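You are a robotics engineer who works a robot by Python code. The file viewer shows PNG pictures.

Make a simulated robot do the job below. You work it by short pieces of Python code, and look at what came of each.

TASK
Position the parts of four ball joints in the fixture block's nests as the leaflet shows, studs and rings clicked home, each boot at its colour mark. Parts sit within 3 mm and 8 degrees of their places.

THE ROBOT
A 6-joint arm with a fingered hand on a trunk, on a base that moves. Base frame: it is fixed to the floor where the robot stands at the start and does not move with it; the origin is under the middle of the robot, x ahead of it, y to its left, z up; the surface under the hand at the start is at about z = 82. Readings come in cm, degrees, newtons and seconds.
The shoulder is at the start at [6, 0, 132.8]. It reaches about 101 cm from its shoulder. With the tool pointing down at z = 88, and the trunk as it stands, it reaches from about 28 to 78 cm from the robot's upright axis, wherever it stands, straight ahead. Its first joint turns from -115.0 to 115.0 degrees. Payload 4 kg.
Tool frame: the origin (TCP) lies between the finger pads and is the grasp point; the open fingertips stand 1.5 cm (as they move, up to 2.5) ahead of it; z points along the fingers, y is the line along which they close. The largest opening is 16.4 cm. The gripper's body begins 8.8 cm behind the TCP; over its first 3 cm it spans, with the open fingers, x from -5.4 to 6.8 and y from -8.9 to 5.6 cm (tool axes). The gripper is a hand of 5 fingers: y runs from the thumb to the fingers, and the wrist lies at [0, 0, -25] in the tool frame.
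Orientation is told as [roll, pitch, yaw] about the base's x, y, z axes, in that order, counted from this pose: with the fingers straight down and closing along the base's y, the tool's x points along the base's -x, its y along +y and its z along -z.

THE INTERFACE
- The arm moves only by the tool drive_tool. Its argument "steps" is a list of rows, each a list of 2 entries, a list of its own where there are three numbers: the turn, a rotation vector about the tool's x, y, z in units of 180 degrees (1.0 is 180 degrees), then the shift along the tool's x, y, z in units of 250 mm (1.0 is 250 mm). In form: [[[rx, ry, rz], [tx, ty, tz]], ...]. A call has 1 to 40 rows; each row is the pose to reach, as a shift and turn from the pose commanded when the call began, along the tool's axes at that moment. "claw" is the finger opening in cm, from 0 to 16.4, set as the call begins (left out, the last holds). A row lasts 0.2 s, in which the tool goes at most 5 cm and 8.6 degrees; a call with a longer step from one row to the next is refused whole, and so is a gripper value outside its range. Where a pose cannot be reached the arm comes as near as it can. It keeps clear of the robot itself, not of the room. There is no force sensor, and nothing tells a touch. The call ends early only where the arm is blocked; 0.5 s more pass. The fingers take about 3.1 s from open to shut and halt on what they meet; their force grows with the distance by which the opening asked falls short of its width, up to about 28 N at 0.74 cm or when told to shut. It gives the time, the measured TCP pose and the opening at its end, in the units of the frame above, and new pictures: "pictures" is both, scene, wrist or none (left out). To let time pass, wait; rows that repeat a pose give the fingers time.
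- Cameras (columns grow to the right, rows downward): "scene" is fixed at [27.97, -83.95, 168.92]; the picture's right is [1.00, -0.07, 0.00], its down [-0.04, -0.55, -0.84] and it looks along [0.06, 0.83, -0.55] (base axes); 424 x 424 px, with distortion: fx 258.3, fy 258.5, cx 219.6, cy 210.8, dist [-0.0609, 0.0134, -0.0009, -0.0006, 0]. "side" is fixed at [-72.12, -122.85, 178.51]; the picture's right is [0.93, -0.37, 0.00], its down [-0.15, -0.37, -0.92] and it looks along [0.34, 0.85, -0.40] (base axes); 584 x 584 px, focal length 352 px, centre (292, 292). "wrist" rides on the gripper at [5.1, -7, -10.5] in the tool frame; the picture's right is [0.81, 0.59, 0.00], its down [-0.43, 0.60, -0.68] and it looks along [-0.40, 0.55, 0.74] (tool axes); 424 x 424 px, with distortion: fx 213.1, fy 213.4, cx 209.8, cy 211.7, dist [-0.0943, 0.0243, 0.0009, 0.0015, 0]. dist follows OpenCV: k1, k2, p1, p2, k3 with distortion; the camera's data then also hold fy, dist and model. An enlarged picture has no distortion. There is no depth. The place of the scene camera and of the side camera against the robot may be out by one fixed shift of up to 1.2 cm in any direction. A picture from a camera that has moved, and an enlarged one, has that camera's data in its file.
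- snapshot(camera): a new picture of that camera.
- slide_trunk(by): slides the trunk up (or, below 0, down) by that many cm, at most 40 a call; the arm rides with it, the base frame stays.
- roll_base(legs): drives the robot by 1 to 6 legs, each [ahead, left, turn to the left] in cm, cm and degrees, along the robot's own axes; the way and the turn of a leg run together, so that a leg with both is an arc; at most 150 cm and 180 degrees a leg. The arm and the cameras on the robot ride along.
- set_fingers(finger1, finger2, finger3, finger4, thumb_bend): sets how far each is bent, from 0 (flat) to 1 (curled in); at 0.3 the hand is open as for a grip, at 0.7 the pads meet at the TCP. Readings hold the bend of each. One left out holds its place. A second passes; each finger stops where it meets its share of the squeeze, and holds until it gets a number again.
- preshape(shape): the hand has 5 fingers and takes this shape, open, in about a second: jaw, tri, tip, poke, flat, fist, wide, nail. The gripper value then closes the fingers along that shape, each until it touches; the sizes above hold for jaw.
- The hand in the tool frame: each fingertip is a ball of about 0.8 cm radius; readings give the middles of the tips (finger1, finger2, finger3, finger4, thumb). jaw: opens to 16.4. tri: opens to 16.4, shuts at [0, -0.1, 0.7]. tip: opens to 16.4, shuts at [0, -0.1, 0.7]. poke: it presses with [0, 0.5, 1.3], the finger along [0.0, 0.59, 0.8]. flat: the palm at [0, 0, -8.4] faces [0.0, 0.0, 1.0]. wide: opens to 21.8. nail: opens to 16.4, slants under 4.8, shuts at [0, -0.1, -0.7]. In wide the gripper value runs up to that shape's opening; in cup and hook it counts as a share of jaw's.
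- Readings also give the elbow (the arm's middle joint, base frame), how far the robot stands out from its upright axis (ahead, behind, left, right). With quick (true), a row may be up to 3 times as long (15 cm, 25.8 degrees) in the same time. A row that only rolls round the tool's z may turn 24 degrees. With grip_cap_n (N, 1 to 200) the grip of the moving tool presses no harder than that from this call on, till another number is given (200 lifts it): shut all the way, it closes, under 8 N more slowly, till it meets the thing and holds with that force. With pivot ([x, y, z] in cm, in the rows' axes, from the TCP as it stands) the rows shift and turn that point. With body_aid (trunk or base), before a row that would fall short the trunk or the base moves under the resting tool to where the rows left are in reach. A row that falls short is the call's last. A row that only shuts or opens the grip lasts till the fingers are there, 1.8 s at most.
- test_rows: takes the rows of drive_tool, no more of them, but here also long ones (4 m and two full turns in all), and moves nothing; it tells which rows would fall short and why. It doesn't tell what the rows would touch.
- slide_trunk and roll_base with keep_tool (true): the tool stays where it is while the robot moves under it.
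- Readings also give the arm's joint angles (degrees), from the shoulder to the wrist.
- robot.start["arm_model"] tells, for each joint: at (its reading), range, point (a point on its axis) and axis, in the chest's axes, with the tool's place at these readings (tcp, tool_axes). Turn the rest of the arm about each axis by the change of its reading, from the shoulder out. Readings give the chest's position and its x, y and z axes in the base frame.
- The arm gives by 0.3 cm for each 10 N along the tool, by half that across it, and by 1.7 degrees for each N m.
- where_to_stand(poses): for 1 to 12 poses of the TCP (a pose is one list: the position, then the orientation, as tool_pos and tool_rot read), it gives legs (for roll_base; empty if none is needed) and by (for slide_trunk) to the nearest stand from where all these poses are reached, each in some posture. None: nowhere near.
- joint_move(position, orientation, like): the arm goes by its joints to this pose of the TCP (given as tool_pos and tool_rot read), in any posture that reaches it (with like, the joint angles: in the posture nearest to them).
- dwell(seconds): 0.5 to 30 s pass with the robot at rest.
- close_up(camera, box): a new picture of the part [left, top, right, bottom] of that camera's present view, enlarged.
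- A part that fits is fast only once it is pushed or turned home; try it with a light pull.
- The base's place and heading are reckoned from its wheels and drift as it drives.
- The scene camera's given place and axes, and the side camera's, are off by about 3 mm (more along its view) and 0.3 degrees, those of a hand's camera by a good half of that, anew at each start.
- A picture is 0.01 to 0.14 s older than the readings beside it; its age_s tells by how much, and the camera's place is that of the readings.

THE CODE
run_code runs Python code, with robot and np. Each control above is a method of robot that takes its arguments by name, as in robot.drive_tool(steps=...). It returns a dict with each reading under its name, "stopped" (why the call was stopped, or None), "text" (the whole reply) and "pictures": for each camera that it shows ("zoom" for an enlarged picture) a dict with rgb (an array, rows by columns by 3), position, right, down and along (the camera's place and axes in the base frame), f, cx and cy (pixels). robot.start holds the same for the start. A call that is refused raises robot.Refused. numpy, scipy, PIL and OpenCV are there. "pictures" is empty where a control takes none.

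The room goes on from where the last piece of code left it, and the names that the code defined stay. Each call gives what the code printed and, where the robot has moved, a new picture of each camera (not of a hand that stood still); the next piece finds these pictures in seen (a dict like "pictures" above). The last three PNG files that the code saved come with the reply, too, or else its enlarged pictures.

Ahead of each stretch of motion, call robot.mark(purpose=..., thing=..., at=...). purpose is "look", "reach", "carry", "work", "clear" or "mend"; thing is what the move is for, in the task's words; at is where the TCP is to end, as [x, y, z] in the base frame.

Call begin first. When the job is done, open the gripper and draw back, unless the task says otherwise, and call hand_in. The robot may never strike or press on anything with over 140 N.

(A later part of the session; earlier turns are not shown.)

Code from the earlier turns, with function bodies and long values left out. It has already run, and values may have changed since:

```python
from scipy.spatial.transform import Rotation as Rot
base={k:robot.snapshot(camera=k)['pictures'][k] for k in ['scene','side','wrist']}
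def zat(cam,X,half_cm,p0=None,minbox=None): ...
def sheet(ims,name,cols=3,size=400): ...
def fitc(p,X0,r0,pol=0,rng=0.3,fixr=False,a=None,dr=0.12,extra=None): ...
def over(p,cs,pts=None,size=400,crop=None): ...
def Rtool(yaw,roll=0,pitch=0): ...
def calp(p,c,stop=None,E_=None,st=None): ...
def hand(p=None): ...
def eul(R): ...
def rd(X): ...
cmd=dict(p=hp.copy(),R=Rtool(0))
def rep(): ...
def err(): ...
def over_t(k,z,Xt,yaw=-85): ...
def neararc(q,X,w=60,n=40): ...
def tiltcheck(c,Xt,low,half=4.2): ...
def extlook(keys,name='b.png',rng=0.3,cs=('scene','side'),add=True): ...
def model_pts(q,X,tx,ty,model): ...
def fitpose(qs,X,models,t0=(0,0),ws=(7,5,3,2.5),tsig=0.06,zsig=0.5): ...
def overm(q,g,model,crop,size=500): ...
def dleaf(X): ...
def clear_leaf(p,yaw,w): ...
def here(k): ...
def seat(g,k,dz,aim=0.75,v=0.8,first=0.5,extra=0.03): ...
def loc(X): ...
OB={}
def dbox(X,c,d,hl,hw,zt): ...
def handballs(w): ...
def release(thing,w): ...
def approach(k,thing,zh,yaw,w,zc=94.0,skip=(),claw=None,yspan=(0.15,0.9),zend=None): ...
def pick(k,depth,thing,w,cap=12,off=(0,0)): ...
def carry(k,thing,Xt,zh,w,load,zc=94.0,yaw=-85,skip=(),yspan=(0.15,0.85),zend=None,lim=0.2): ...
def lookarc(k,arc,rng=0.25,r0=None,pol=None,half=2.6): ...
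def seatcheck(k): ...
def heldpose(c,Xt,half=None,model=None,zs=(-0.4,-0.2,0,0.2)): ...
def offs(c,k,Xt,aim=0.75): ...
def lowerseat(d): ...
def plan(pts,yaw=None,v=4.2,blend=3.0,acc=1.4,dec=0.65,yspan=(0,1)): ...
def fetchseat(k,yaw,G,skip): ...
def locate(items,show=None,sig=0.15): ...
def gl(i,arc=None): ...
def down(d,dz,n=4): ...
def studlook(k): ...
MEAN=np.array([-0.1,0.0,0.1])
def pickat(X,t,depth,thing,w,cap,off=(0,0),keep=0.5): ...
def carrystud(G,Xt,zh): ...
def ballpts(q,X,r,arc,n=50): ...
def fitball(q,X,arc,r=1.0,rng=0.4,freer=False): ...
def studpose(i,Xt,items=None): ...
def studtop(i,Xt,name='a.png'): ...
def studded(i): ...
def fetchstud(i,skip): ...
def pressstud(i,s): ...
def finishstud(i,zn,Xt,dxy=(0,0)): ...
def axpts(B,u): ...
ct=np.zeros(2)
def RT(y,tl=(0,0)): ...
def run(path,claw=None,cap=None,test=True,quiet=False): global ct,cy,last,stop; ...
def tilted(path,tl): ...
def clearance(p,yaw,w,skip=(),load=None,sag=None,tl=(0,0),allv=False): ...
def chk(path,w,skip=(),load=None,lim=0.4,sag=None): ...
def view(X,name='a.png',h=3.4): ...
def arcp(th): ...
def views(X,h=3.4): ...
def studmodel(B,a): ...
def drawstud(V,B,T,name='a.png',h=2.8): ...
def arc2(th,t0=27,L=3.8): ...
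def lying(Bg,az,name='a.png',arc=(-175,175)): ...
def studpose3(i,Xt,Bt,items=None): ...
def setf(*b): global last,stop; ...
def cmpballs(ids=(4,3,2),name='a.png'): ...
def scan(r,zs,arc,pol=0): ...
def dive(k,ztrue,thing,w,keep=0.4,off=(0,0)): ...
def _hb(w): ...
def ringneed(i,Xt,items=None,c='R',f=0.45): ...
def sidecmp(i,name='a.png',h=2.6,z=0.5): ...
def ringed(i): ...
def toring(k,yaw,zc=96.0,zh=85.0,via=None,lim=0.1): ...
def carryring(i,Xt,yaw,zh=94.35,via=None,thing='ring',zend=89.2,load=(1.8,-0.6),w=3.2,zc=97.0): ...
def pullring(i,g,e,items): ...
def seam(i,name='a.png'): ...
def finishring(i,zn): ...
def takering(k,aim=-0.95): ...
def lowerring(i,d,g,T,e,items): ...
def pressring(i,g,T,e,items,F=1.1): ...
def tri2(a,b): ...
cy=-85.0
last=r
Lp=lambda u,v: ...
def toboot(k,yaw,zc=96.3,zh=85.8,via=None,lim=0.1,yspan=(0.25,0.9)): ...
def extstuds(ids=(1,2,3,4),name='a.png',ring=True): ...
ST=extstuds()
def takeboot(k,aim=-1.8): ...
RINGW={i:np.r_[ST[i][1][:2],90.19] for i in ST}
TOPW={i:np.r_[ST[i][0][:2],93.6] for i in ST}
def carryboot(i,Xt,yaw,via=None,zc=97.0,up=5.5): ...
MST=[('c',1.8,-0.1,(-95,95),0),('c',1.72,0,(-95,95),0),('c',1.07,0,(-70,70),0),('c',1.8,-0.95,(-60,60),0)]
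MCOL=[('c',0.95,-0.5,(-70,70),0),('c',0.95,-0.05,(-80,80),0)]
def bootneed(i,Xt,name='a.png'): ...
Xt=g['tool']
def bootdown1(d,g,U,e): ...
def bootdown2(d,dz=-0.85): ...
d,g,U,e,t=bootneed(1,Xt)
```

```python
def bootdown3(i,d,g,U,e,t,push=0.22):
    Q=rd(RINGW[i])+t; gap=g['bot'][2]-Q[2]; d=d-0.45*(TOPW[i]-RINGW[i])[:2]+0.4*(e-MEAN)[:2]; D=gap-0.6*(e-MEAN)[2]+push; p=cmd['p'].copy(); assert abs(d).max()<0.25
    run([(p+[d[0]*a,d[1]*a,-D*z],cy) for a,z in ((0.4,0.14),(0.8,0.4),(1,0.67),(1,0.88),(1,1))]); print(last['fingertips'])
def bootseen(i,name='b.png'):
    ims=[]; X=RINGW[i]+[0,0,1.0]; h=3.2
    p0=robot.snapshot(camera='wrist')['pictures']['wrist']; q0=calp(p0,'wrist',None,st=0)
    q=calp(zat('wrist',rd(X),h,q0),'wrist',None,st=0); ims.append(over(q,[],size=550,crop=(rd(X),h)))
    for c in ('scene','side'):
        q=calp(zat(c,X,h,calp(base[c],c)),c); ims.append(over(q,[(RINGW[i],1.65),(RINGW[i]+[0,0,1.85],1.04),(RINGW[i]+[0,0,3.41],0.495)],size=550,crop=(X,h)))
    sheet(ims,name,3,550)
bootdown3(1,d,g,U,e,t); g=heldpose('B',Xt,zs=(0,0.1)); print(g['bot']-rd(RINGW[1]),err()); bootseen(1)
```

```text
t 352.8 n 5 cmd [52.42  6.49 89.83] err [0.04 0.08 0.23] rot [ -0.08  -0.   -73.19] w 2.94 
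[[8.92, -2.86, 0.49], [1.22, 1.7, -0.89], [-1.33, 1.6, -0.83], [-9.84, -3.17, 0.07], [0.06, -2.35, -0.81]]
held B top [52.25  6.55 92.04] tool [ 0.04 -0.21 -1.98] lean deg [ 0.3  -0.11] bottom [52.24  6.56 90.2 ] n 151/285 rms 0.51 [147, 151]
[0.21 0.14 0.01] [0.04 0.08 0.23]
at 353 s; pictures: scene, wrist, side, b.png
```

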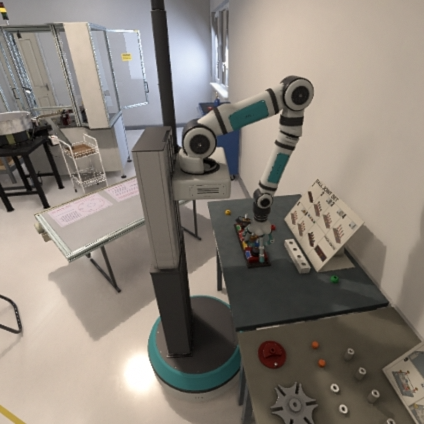

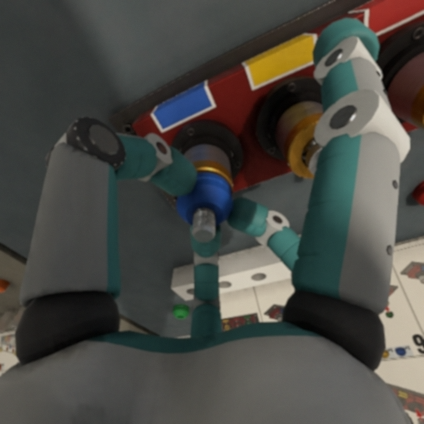

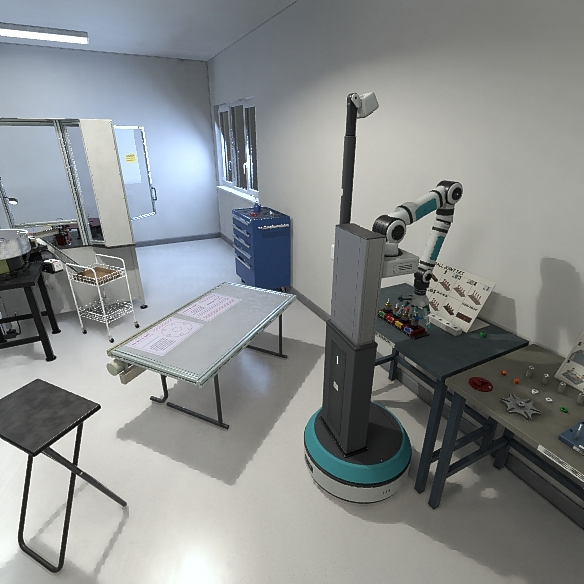

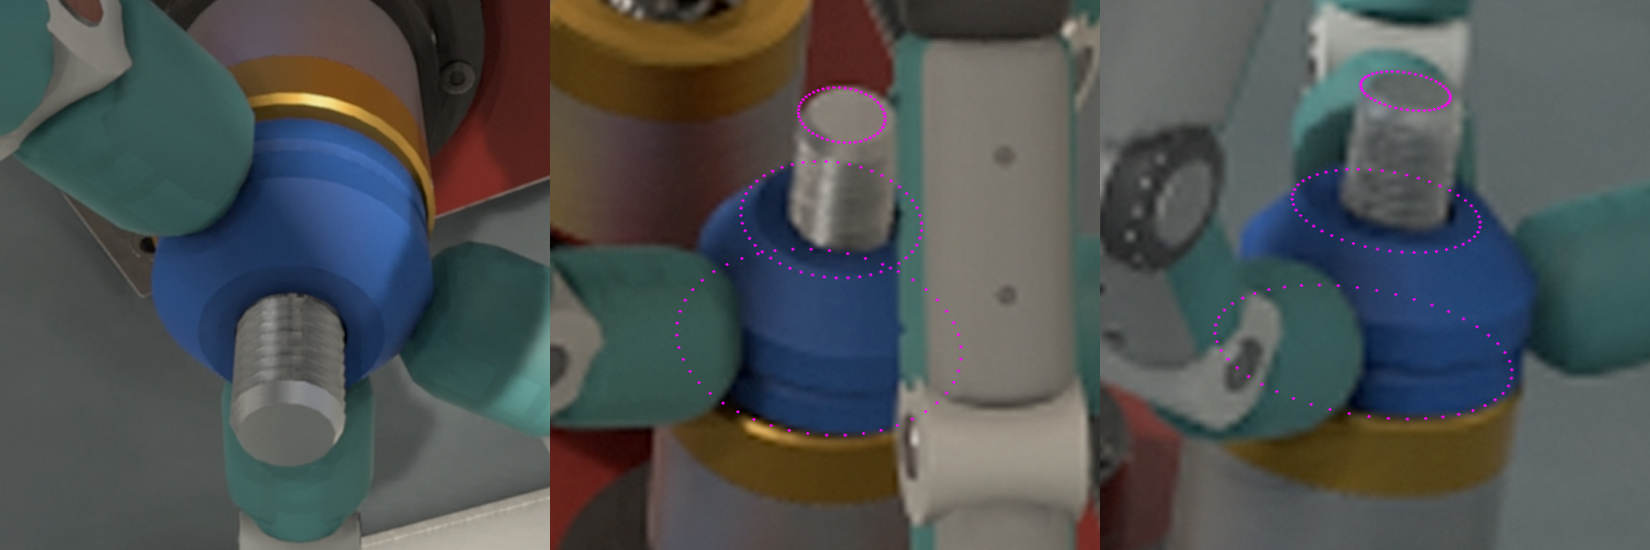

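```python
def booted(i):
    n=RINGW[i][:2]; OB['G%d'%i]=[(*n,1.8,86,90.2),(*n,1.7,86,91.4),(*n,1.1,86,92.1),(*n,0.6,86,93.7)]
release('boot',4.6); booted(1); bootseen(1)
toboot('By',-85,zc=96.5,via=[[48.5,29.0,96.8]])
```

```text
t 354.3 n 1 cmd [52.42  6.49 89.83] err [0.12 0.03 0.19] rot [ -0.11  -0.14 -73.23] w 4.77 
least clearance (0.11, 'G1') at 0 of 17
[(0.11, 'G1'), (1.21, 'G1'), (2.83, 'G1'), (3.36, 'G2'), (3.48, 'G2'), (3.14, 'G3'), (3.22, 'G3'), (3.12, 'G4'), (2.32, 'G4'), (3.05, 'G4'), (5.4, 'G4'), (6.06, 'G4'), (5.84, 'By'), (4.49, 'By'), (3.13, 'By'), (2.2, 'By'), (1.83, 'By')]
t 358.5 n 17 cmd [42.34 45.1  85.8 ] err [ 0.08  0.02 -0.  ] rot [  0.08  -0.2  -85.23] w 4.8 
By d [-0.03  0.09] r 0.628 n 90 
[41.66 45.   84.13]
at 359 s; pictures: scene, wrist, side, b.png, a.png
```

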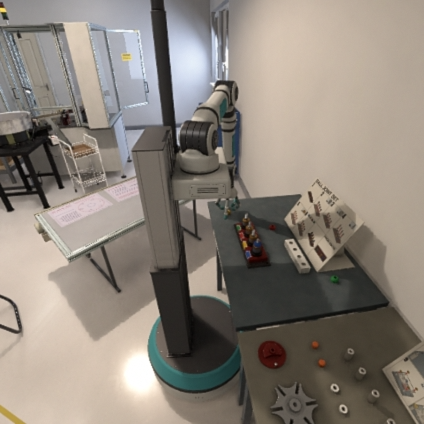

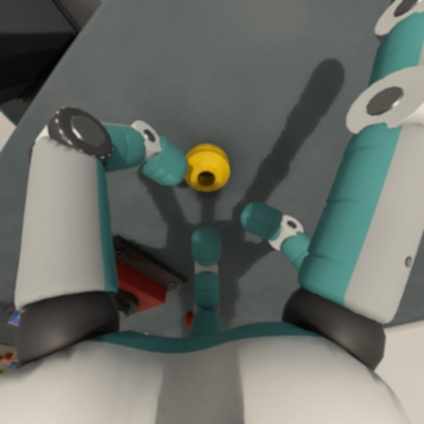

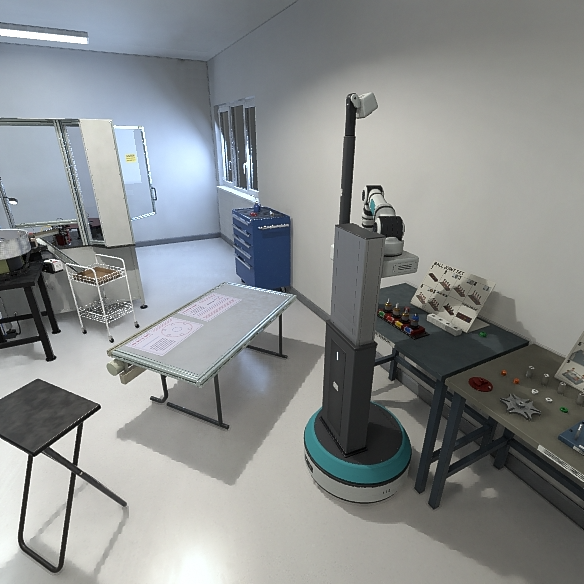

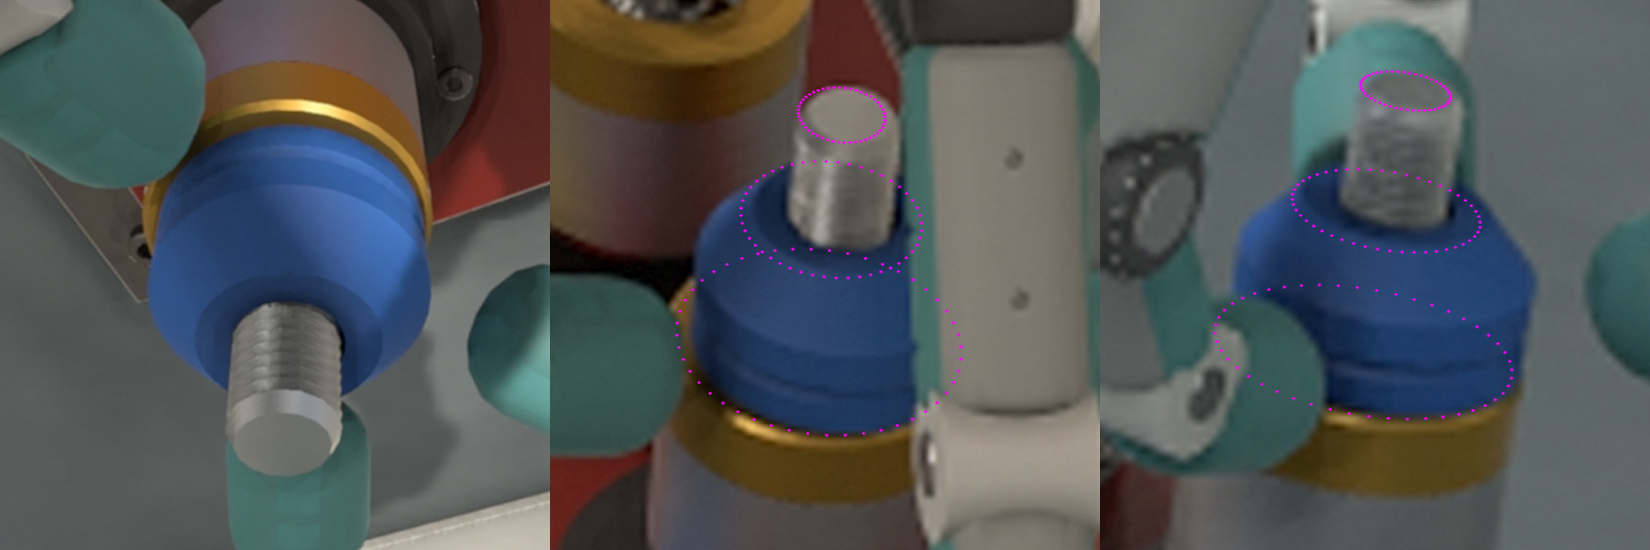

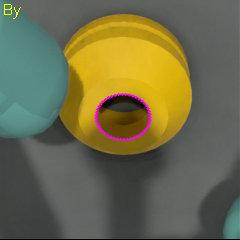

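```python
ST=extstuds((2,3,4),'b.png')
for i in ST: RINGW[i][:2]=0.5*(RINGW[i][:2]+ST[i][1][:2]); TOPW[i][:2]=0.5*(TOPW[i][:2]+ST[i][0][:2])
g=takeboot('By')
```

```text
2 top [51.07 13.2  93.6 ] 223/236 ring [51.   13.31 90.2 ] 191/254 ring-G [ 0.08 -0.05] top-ring [ 0.07 -0.11  3.41]
3 top [50.29 20.22 93.6 ] 220/236 ring [50.33 20.25 90.19] 198/254 ring-G [-0.01 -0.02] top-ring [-0.04 -0.04  3.4 ]
4 top [49.84 27.31 93.58] 225/236 ring [49.71 27.26 90.18] 159/254 ring-G [ 0.03 -0.06] top-ring [0.12 0.05 3.4 ]
t 360.0 n 5 cmd [42.35 45.19 82.26] err [ 0.15  0.06 -0.07] rot [  0.04  -0.15 -85.1 ] w 4.8 
held B top [42.11 45.24 84.07] tool [ 0.03 -0.39 -1.88] lean deg [0.15 0.2 ] bottom [42.1  45.24 82.22] n 245/285 rms 0.26 [245]
[[11.23, -3.71, -1.1], [1.79, 2.53, -0.73], [-1.81, 2.55, -0.66], [-11.33, -3.64, -1.14], [0.02, -3.06, -0.68]]
t 361.3 n 1 cmd [42.35 45.19 82.26] err [ 0.14  0.05 -0.07] rot [  0.04  -0.16 -85.09] w 2.91 
[[11.15, -3.64, -0.91], [1.34, 1.8, -0.72], [-1.27, 1.69, -0.66], [-11.1, -3.6, -1.0], [0.01, -2.29, -0.79]]
held B top [42.33 45.29 84.08] tool [ 0.06 -0.15 -1.9 ] lean deg [0.48 0.62] bottom [42.32 45.27 82.23] n 240/285 rms 0.26 [239, 240, 240]
at 361 s; pictures: scene, wrist, side, b.png, a.png
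```

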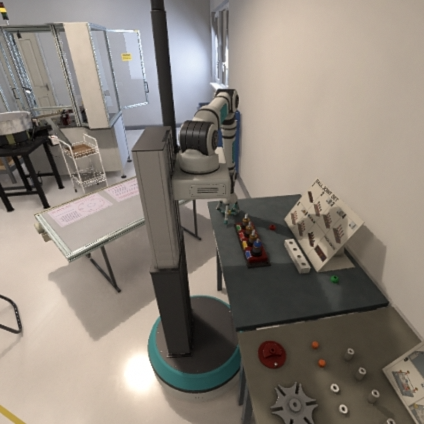

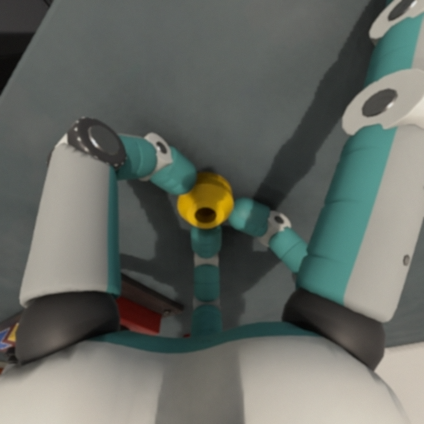

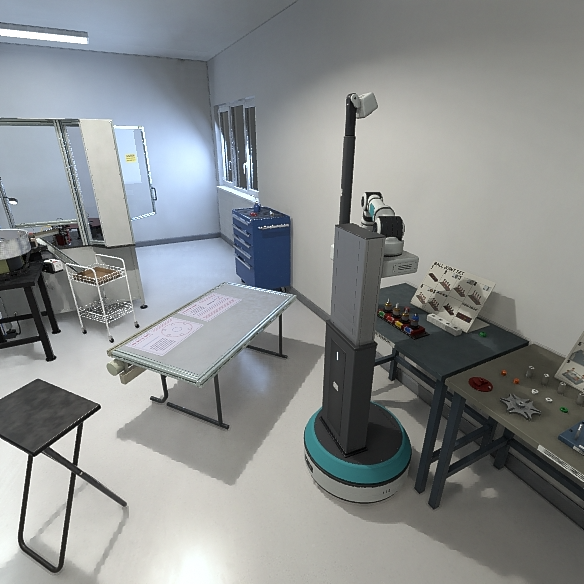

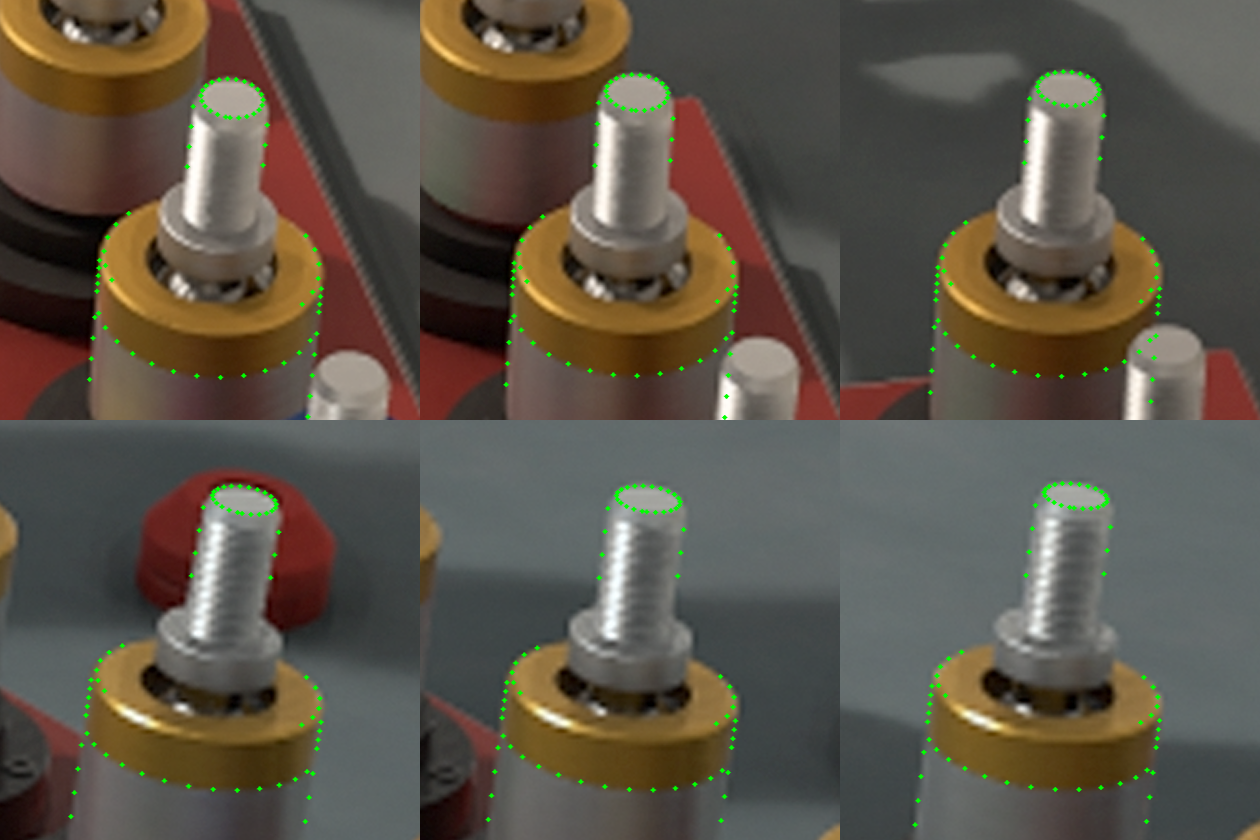

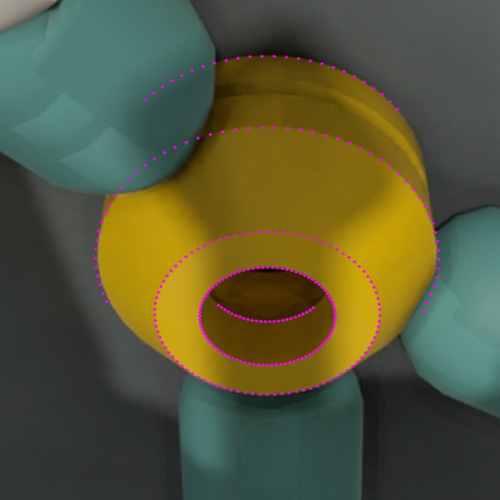

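```python
Xt=g['tool']; carryboot(2,Xt,-85,via=[[45.0,36.0,97.2]],up=6.0)
d,g,U,e,t=bootneed(2,Xt,'b.png'); Xt=g['tool']
print([clearance(np.r_[cmd['p'][:2]+d,z],cy,3.0,['G2','N2'],None,True,(0,0),True)[:2] for z in (92,90)])
assert g['n']>150 and np.degrees(np.hypot(*g['ax'][:2]))<5
bootdown1(d,g,U,e); d,g,U,e,t=bootneed(2,Xt)
```

```text
least clearance (1.34, 'G3') at 18 of 19
[(3.57, 'plate'), (3.8, 'plate'), (4.2, 'plate'), (5.22, 'plate'), (6.12, 'block'), (6.86, 'block'), (6.6, 'G4'), (5.72, 'G4'), (3.82, 'G4'), (3.33, 'G4'), (3.34, 'G4'), (3.37, 'G3'), (3.4, 'G3'), (3.21, 'G4'), (2.73, 'G1'), (2.33, 'G1'), (1.58, 'G2'), (0.8, 'G2'), (0.47, 'G2')]
t 365.6 n 19 cmd [51.76 13.26 94.25] err [ 0.07 -0.07  0.07] rot [  0.04  -0.13 -85.12] w 2.82 
[[9.63, -3.08, 0.12], [1.34, 1.8, -0.72], [-1.27, 1.69, -0.66], [-9.65, -3.08, 0.06], [0.04, -2.34, -0.58]]
ring shift [ 0.08 -0.08  0.02] 154/159 collar-ring [-0.02 -0.01  1.1 ] 41/75 -> top off [-0.05 -0.02] stored [ 0.08 -0.11]
held B top [51.67 13.27 96.19] tool [ 0.09 -0.15 -1.87] lean deg [-0.39 -1.26] bottom [51.68 13.31 94.34] n 224/285 rms 0.25 [224, 222]
need [-0.07 -0.05] bottom over stud top 0.72 over ring 4.13 true err [-0.01  0.01  0.05]
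[[(0.59, 'G1'), (0.7, 'G3')], [(-0.04, 'G3'), (0.01, 'G1')]]
t 366.8 n 4 cmd [51.74 13.22 92.56] err [0.01 0.1  0.24] rot [  0.03  -0.07 -85.14] w 2.82 
ring shift [-0.01  0.06  0.03] 137/159 collar-ring [-0.02 -0.01  1.1 ] 30/75 -> top off [-0.04 -0.03] stored [ 0.08 -0.11]
held B top [51.58 13.4  94.67] tool [ 0.09 -0.16 -1.87] lean deg [-0.39 -1.45] bottom [51.59 13.44 92.82] n 228/285 rms 0.24 [227, 228]
need [-0.06 -0.03] bottom over stud top -0.81 over ring 2.60 true err [0.03 0.04 0.21]
at 367 s; pictures: scene, wrist, side, b.png, a.png
```

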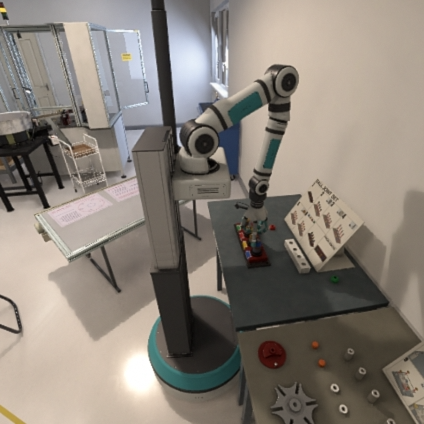

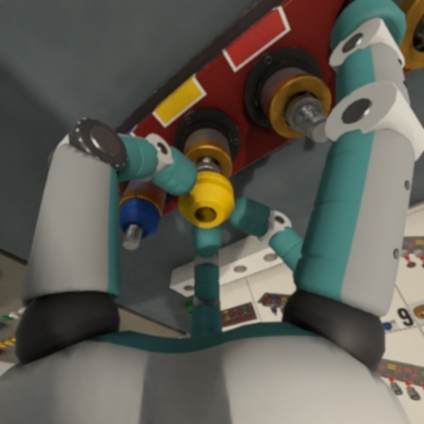

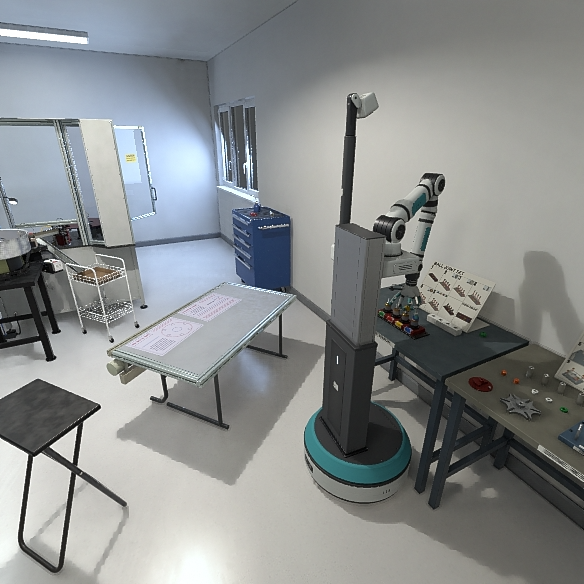

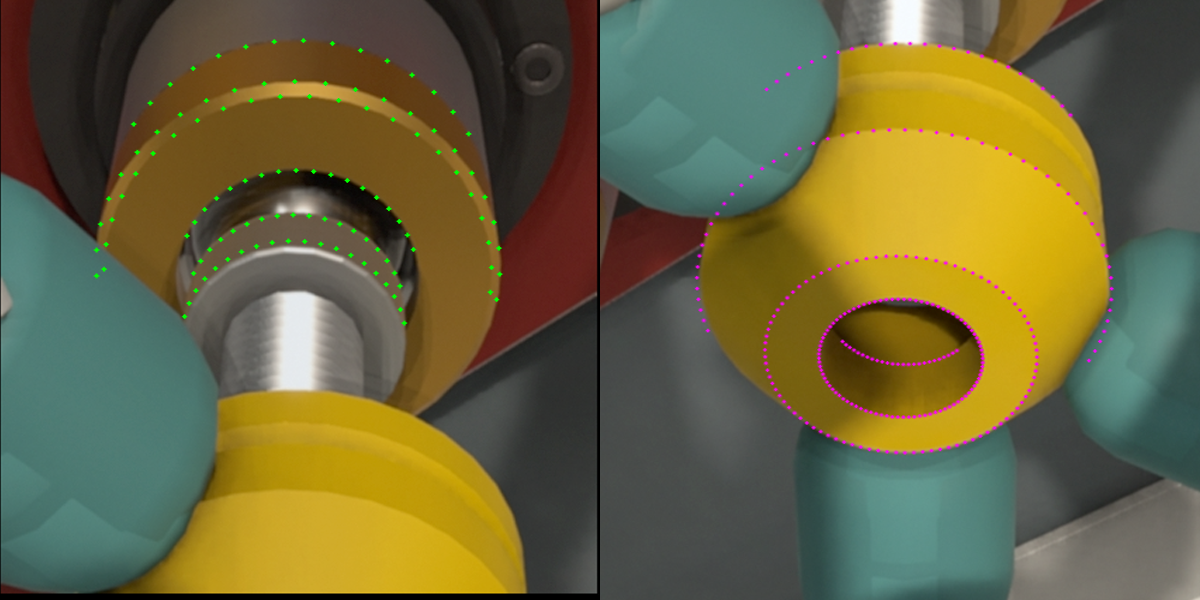

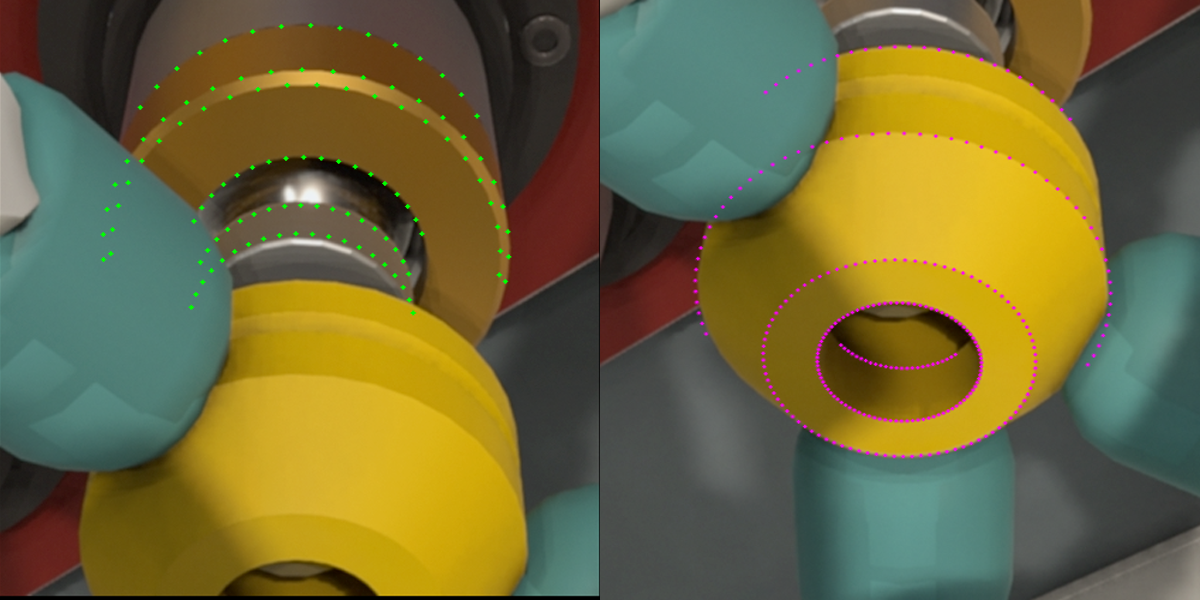

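```python
bootdown2(d,-1.05); d,g,U,e,t=bootneed(2,Xt)
ok=abs(g['tool'][2]-Xt[2])<0.1 and g['bot'][2]-U[2]<-1.55 and e[2]<0.35; print(ok)
if ok:
    bootdown3(2,d,g,U,e,t); g=heldpose('B',Xt,zs=(0,0.1)); print(g['bot']-rd(RINGW[2]),err()); bootseen(2)
```

```text
t 368.0 n 4 cmd [51.69 13.2  91.51] err [0.05 0.06 0.4 ] rot [ -0.1   -0.2  -85.12] w 3.06 
[[9.19, -2.96, 0.28], [1.27, 1.73, -0.91], [-1.34, 1.57, -0.76], [-9.3, -3.0, 0.44], [-0.03, -2.26, -0.91]]
ring shift [ 0.07  0.07 -0.07] 128/159 collar-ring [-0.06 -0.05  1.1 ] 41/75 -> top off [-0.14 -0.1 ] stored [ 0.08 -0.11]
held B top [51.61 13.22 94.15] tool [-0.03 -0.14 -2.25] lean deg [ 2.21 -9.05] bottom [51.54 13.52 92.33] n 206/285 rms 0.31 [94, 206]
need [0.02 0.08] bottom over stud top -1.20 over ring 2.21 true err [-0.02 -0.01  0.47]
False
at 368 s; pictures: scene, wrist, side, a.png
```

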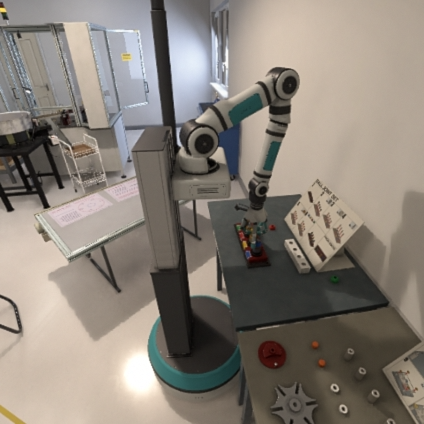

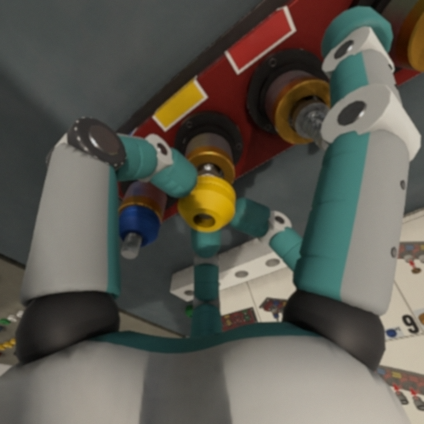

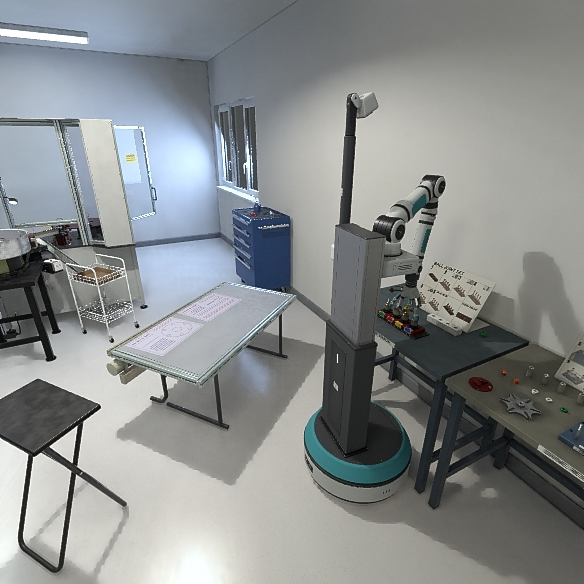

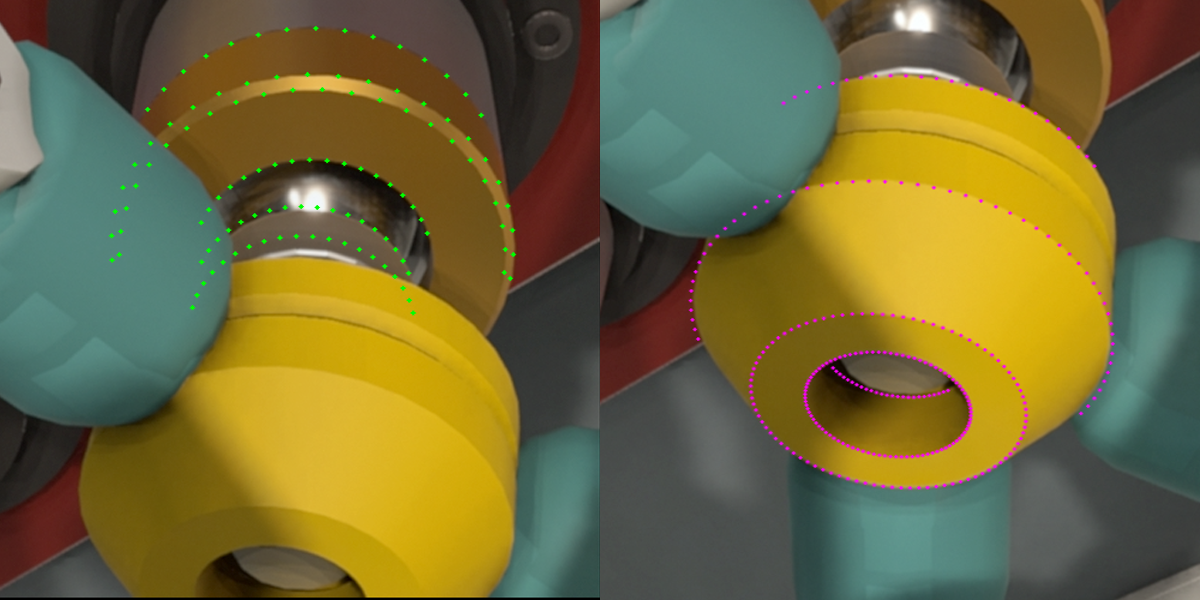

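```python
def tipinhole(g,U,name='a.png',arc=(125,235)):
    p0=robot.snapshot(camera='wrist')['pictures']['wrist']; q0=calp(p0,'wrist',None,st=0)
    q=calp(zat('wrist',g['X']-[0,0,0.2],0.95,q0),'wrist',None,st=0); a=np.arctan2(*(q['position']-U)[1::-1])+np.radians(np.linspace(*arc,45))
    f=fitc(q,U,0.495,0,rng=0.2,fixr=True,a=a); H=g['X']-g['ax']*0.6
    print('tip',f['X'],f['n'],'rms %.2f'%f['rms'],'vs stored',f['X'][:2]-U[:2],'hole bottom',H,'need',f['X'][:2]-H[:2])
    im=over(q,[(f['X'],0.495)],f['pts'][::3],800,(g['X']-[0,0,0.2],0.95)); im2=over(q,[],None,800,(g['X']-[0,0,0.2],0.95)); sheet([im,im2],name,2,800); return f
f=tipinhole(g,U); bootseen(2,'b.png')
```

```text
tip [51.65 13.33 93.53] 37 rms 0.53 vs stored [ 0.05 -0.06] hole bottom [51.58 13.32 93.56] need [0.07 0.01]
at 368 s; pictures: a.png, b.png
```

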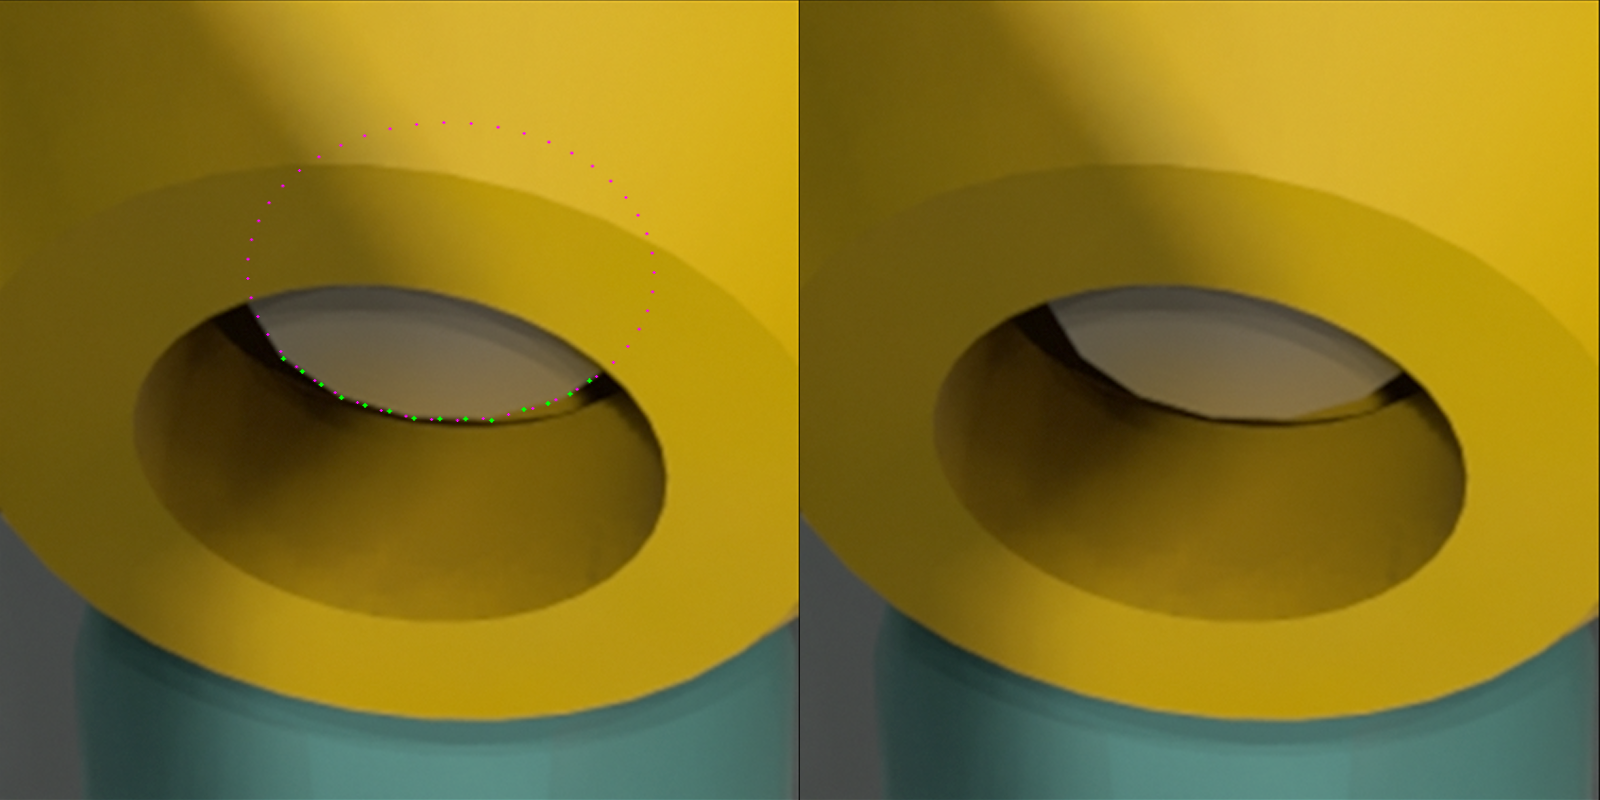

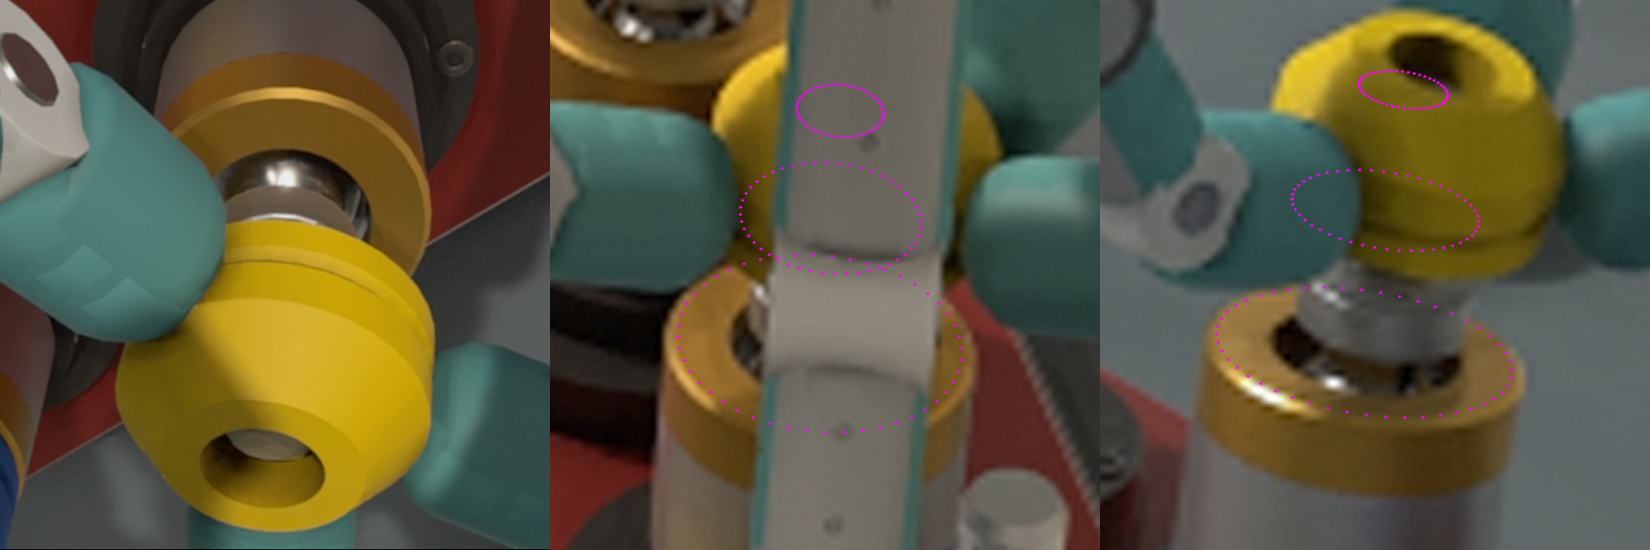

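```python
def leanpose(g,frac,dxyz):
    """turn the hand about the boot's hole so that the boot comes upright; dxyz shifts the hole"""
    hp,hR=hand(); H=g['X']-g['ax']*0.6; v=np.cross(g['ax'],[0,0,1]); Rc=Rot.from_rotvec(frac*v).as_matrix()
    r_,p_,y_=eul(Rc@cmd['R']); p=cmd['p']+(H-hp)-Rc@(H-hp)+dxyz
    return p,y_,np.array([r_,p_])
p1,y1,t1=leanpose(g,0.72,np.array([0.06,0.0,0.6])); print(p1,y1,t1)
for z in (0,-1.2,-2.4): print(z,clearance(p1+[0,0,z],y1,3.0,['G2','N2'],None,True,t1,True))
p=cmd['p'].copy(); robot.mark(purpose='mend',thing='boot',at=p1.tolist())
run([(p+[0,0,0.35],cy,ct),(p+(p1-p)*[.4,.4,1],cy,t1*0.4),(p+(p1-p)*[.8,.8,1],y1,t1*0.8),(p1,y1,t1)]); print(last['fingertips'])
d,g,U,e,t=bootneed(2,g['tool'],'b.png'); f=tipinhole(g,U)
```

```text
[51.79 13.01 92.13] -85.05909728430794 [ 1.02 -6.63]
0 [(-0.03, 'G3'), (1.02, 'G1'), (2.12, 'G4')]
-1.2 [(-0.21, 'G3'), (0.65, 'G1'), (1.55, 'N3')]
-2.4 [(-0.37, 'G3'), (0.24, 'G1'), (0.43, 'N3')]
t 369.1 n 4 cmd [51.79 13.01 92.13] err [0.22 0.13 0.3 ] rot [  0.99  -6.87 -85.22] w 2.86 
[[9.37, -2.96, 0.28], [1.27, 1.65, -0.75], [-1.27, 1.6, -0.73], [-9.52, -3.07, 0.28], [0.09, -2.3, -0.68]]
ring shift [ 0.1   0.1  -0.02] 146/159 collar-ring [ 0.03 -0.03  1.1 ] 26/75 -> top off [ 0.06 -0.06] stored [ 0.08 -0.11]
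held B top [51.7  13.34 94.39] tool [-0.01 -0.26 -1.97] lean deg [-3.37  0.41] bottom [51.81 13.32 92.54] n 233/285 rms 0.26 [233, 233]
need [-0.1   0.08] bottom over stud top -1.04 over ring 2.37 true err [0.13 0.03 0.32]
tip [51.78 13.33 93.58] 38 rms 0.50 vs stored [ 0.15 -0.08] hole bottom [51.74 13.33 93.79] need [0.04 0.  ]
at 369 s; pictures: scene, wrist, side, b.png, a.png
```

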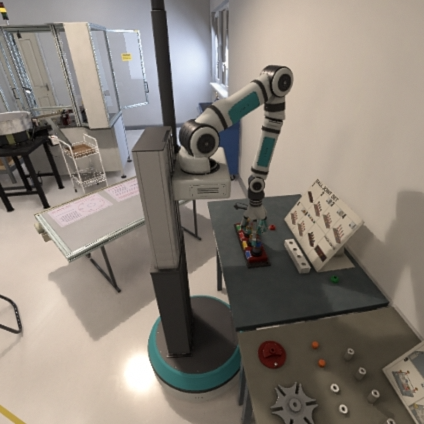

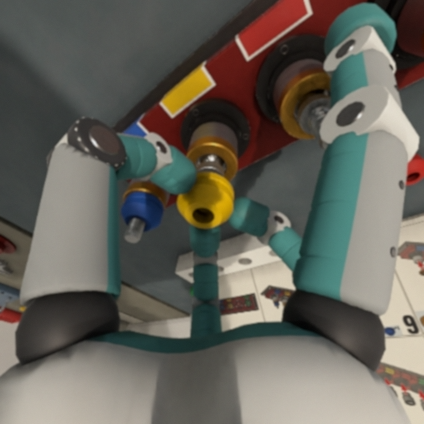

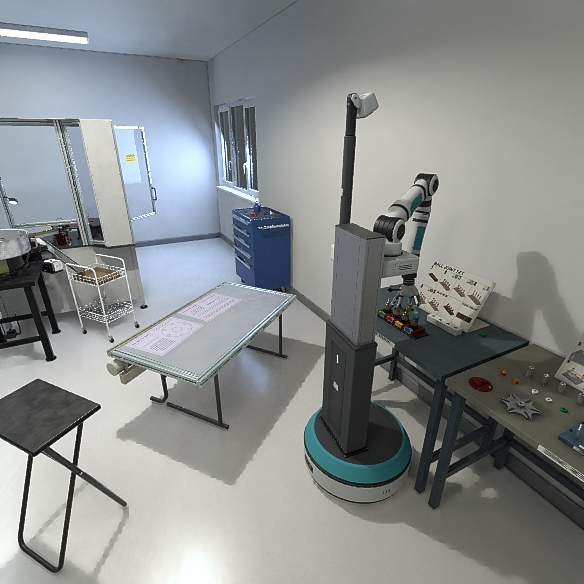

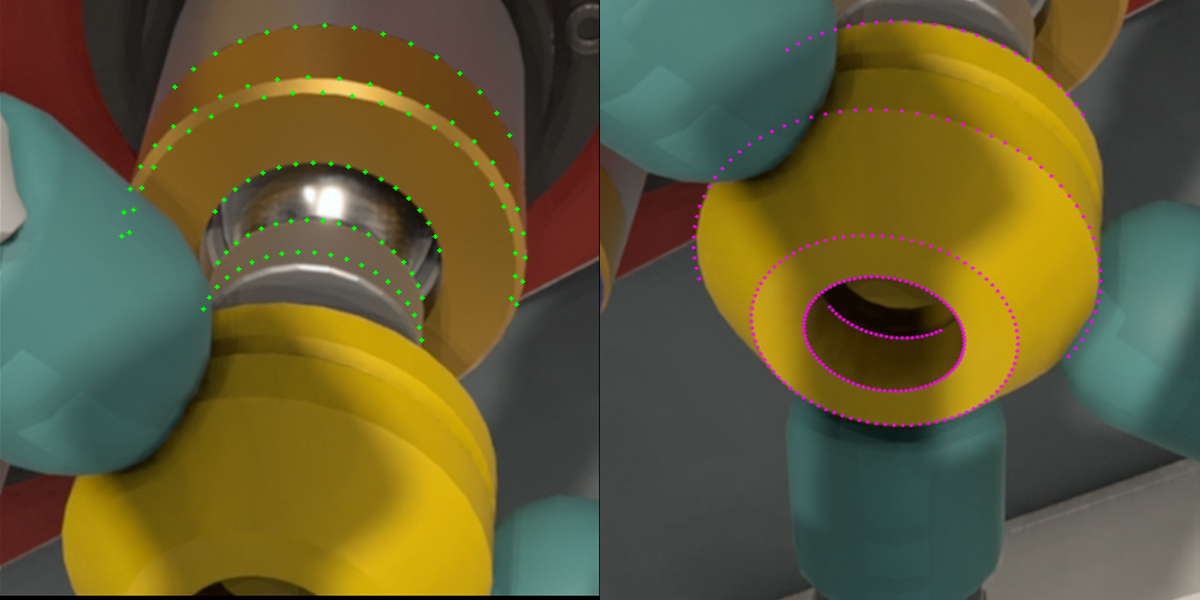

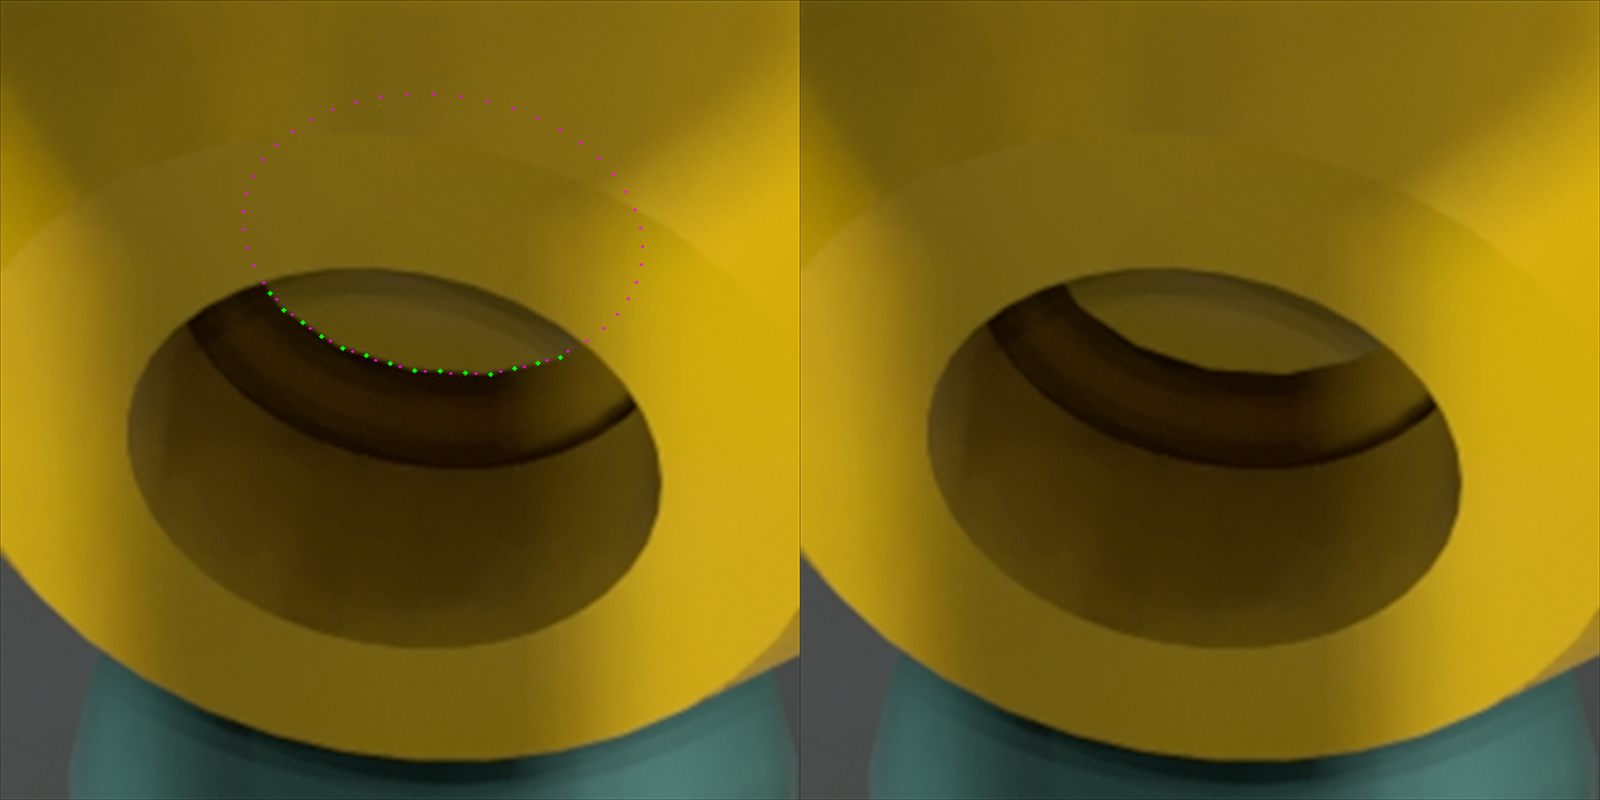

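```python
p=cmd['p'].copy(); run([(p+[0.11,0.01,-0.06],cy,ct)],test=False)
d,g,U,e,t=bootneed(2,g['tool'],'b.png'); f=tipinhole(g,U)
for fr,y in ((1,-85),(1,-82.5),(0.5,-85),(0.5,-83.5),(0.3,-84)):
    print(fr,y,[clearance(cmd['p']+[0,0.17*(1-fr),z],y,3.0,['G2','N2'],None,True,ct*fr,True)[:2] for z in (-0.8,-2.3)])
```

```text
t 369.6 n 1 cmd [51.9  13.02 92.07] err [-0.01  0.03  0.14] rot [  0.92  -6.88 -85.1 ] w 2.86 
ring shift [-0.05  0.02 -0.2 ] 143/159 collar-ring [ 0.05 -0.03  1.1 ] 30/75 -> top off [ 0.1  -0.07] stored [ 0.08 -0.11]
held B top [51.58 13.24 94.19] tool [-0.01 -0.27 -2.  ] lean deg [-3.  -0.1] bottom [51.68 13.25 92.35] n 231/285 rms 0.25 [231, 230]
need [-0.13  0.09] bottom over stud top -1.05 over ring 2.36 true err [0.05 0.01 0.34]
tip [51.65 13.24 93.4 ] 36 rms 0.36 vs stored [ 0.17 -0.09] hole bottom [51.61 13.25 93.6 ] need [ 0.04 -0.  ]
1 -85 [[(-0.17, 'G3'), (0.61, 'G1')], [(-0.42, 'G3'), (0.14, 'G1')]]
1 -82.5 [[(0.12, 'G3'), (0.43, 'G1')], [(-0.17, 'G3'), (-0.07, 'G1')]]
0.5 -85 [[(-0.09, 'G3'), (0.49, 'G1')], [(-0.36, 'G3'), (-0.0, 'G1')]]
0.5 -83.5 [[(0.08, 'G3'), (0.39, 'G1')], [(-0.19, 'G3'), (-0.11, 'G1')]]
0.3 -84 [[(0.07, 'G3'), (0.3, 'G1')], [(-0.24, 'G3'), (-0.18, 'G1')]]
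at 370 s; pictures: scene, wrist, side, b.png, a.png
```

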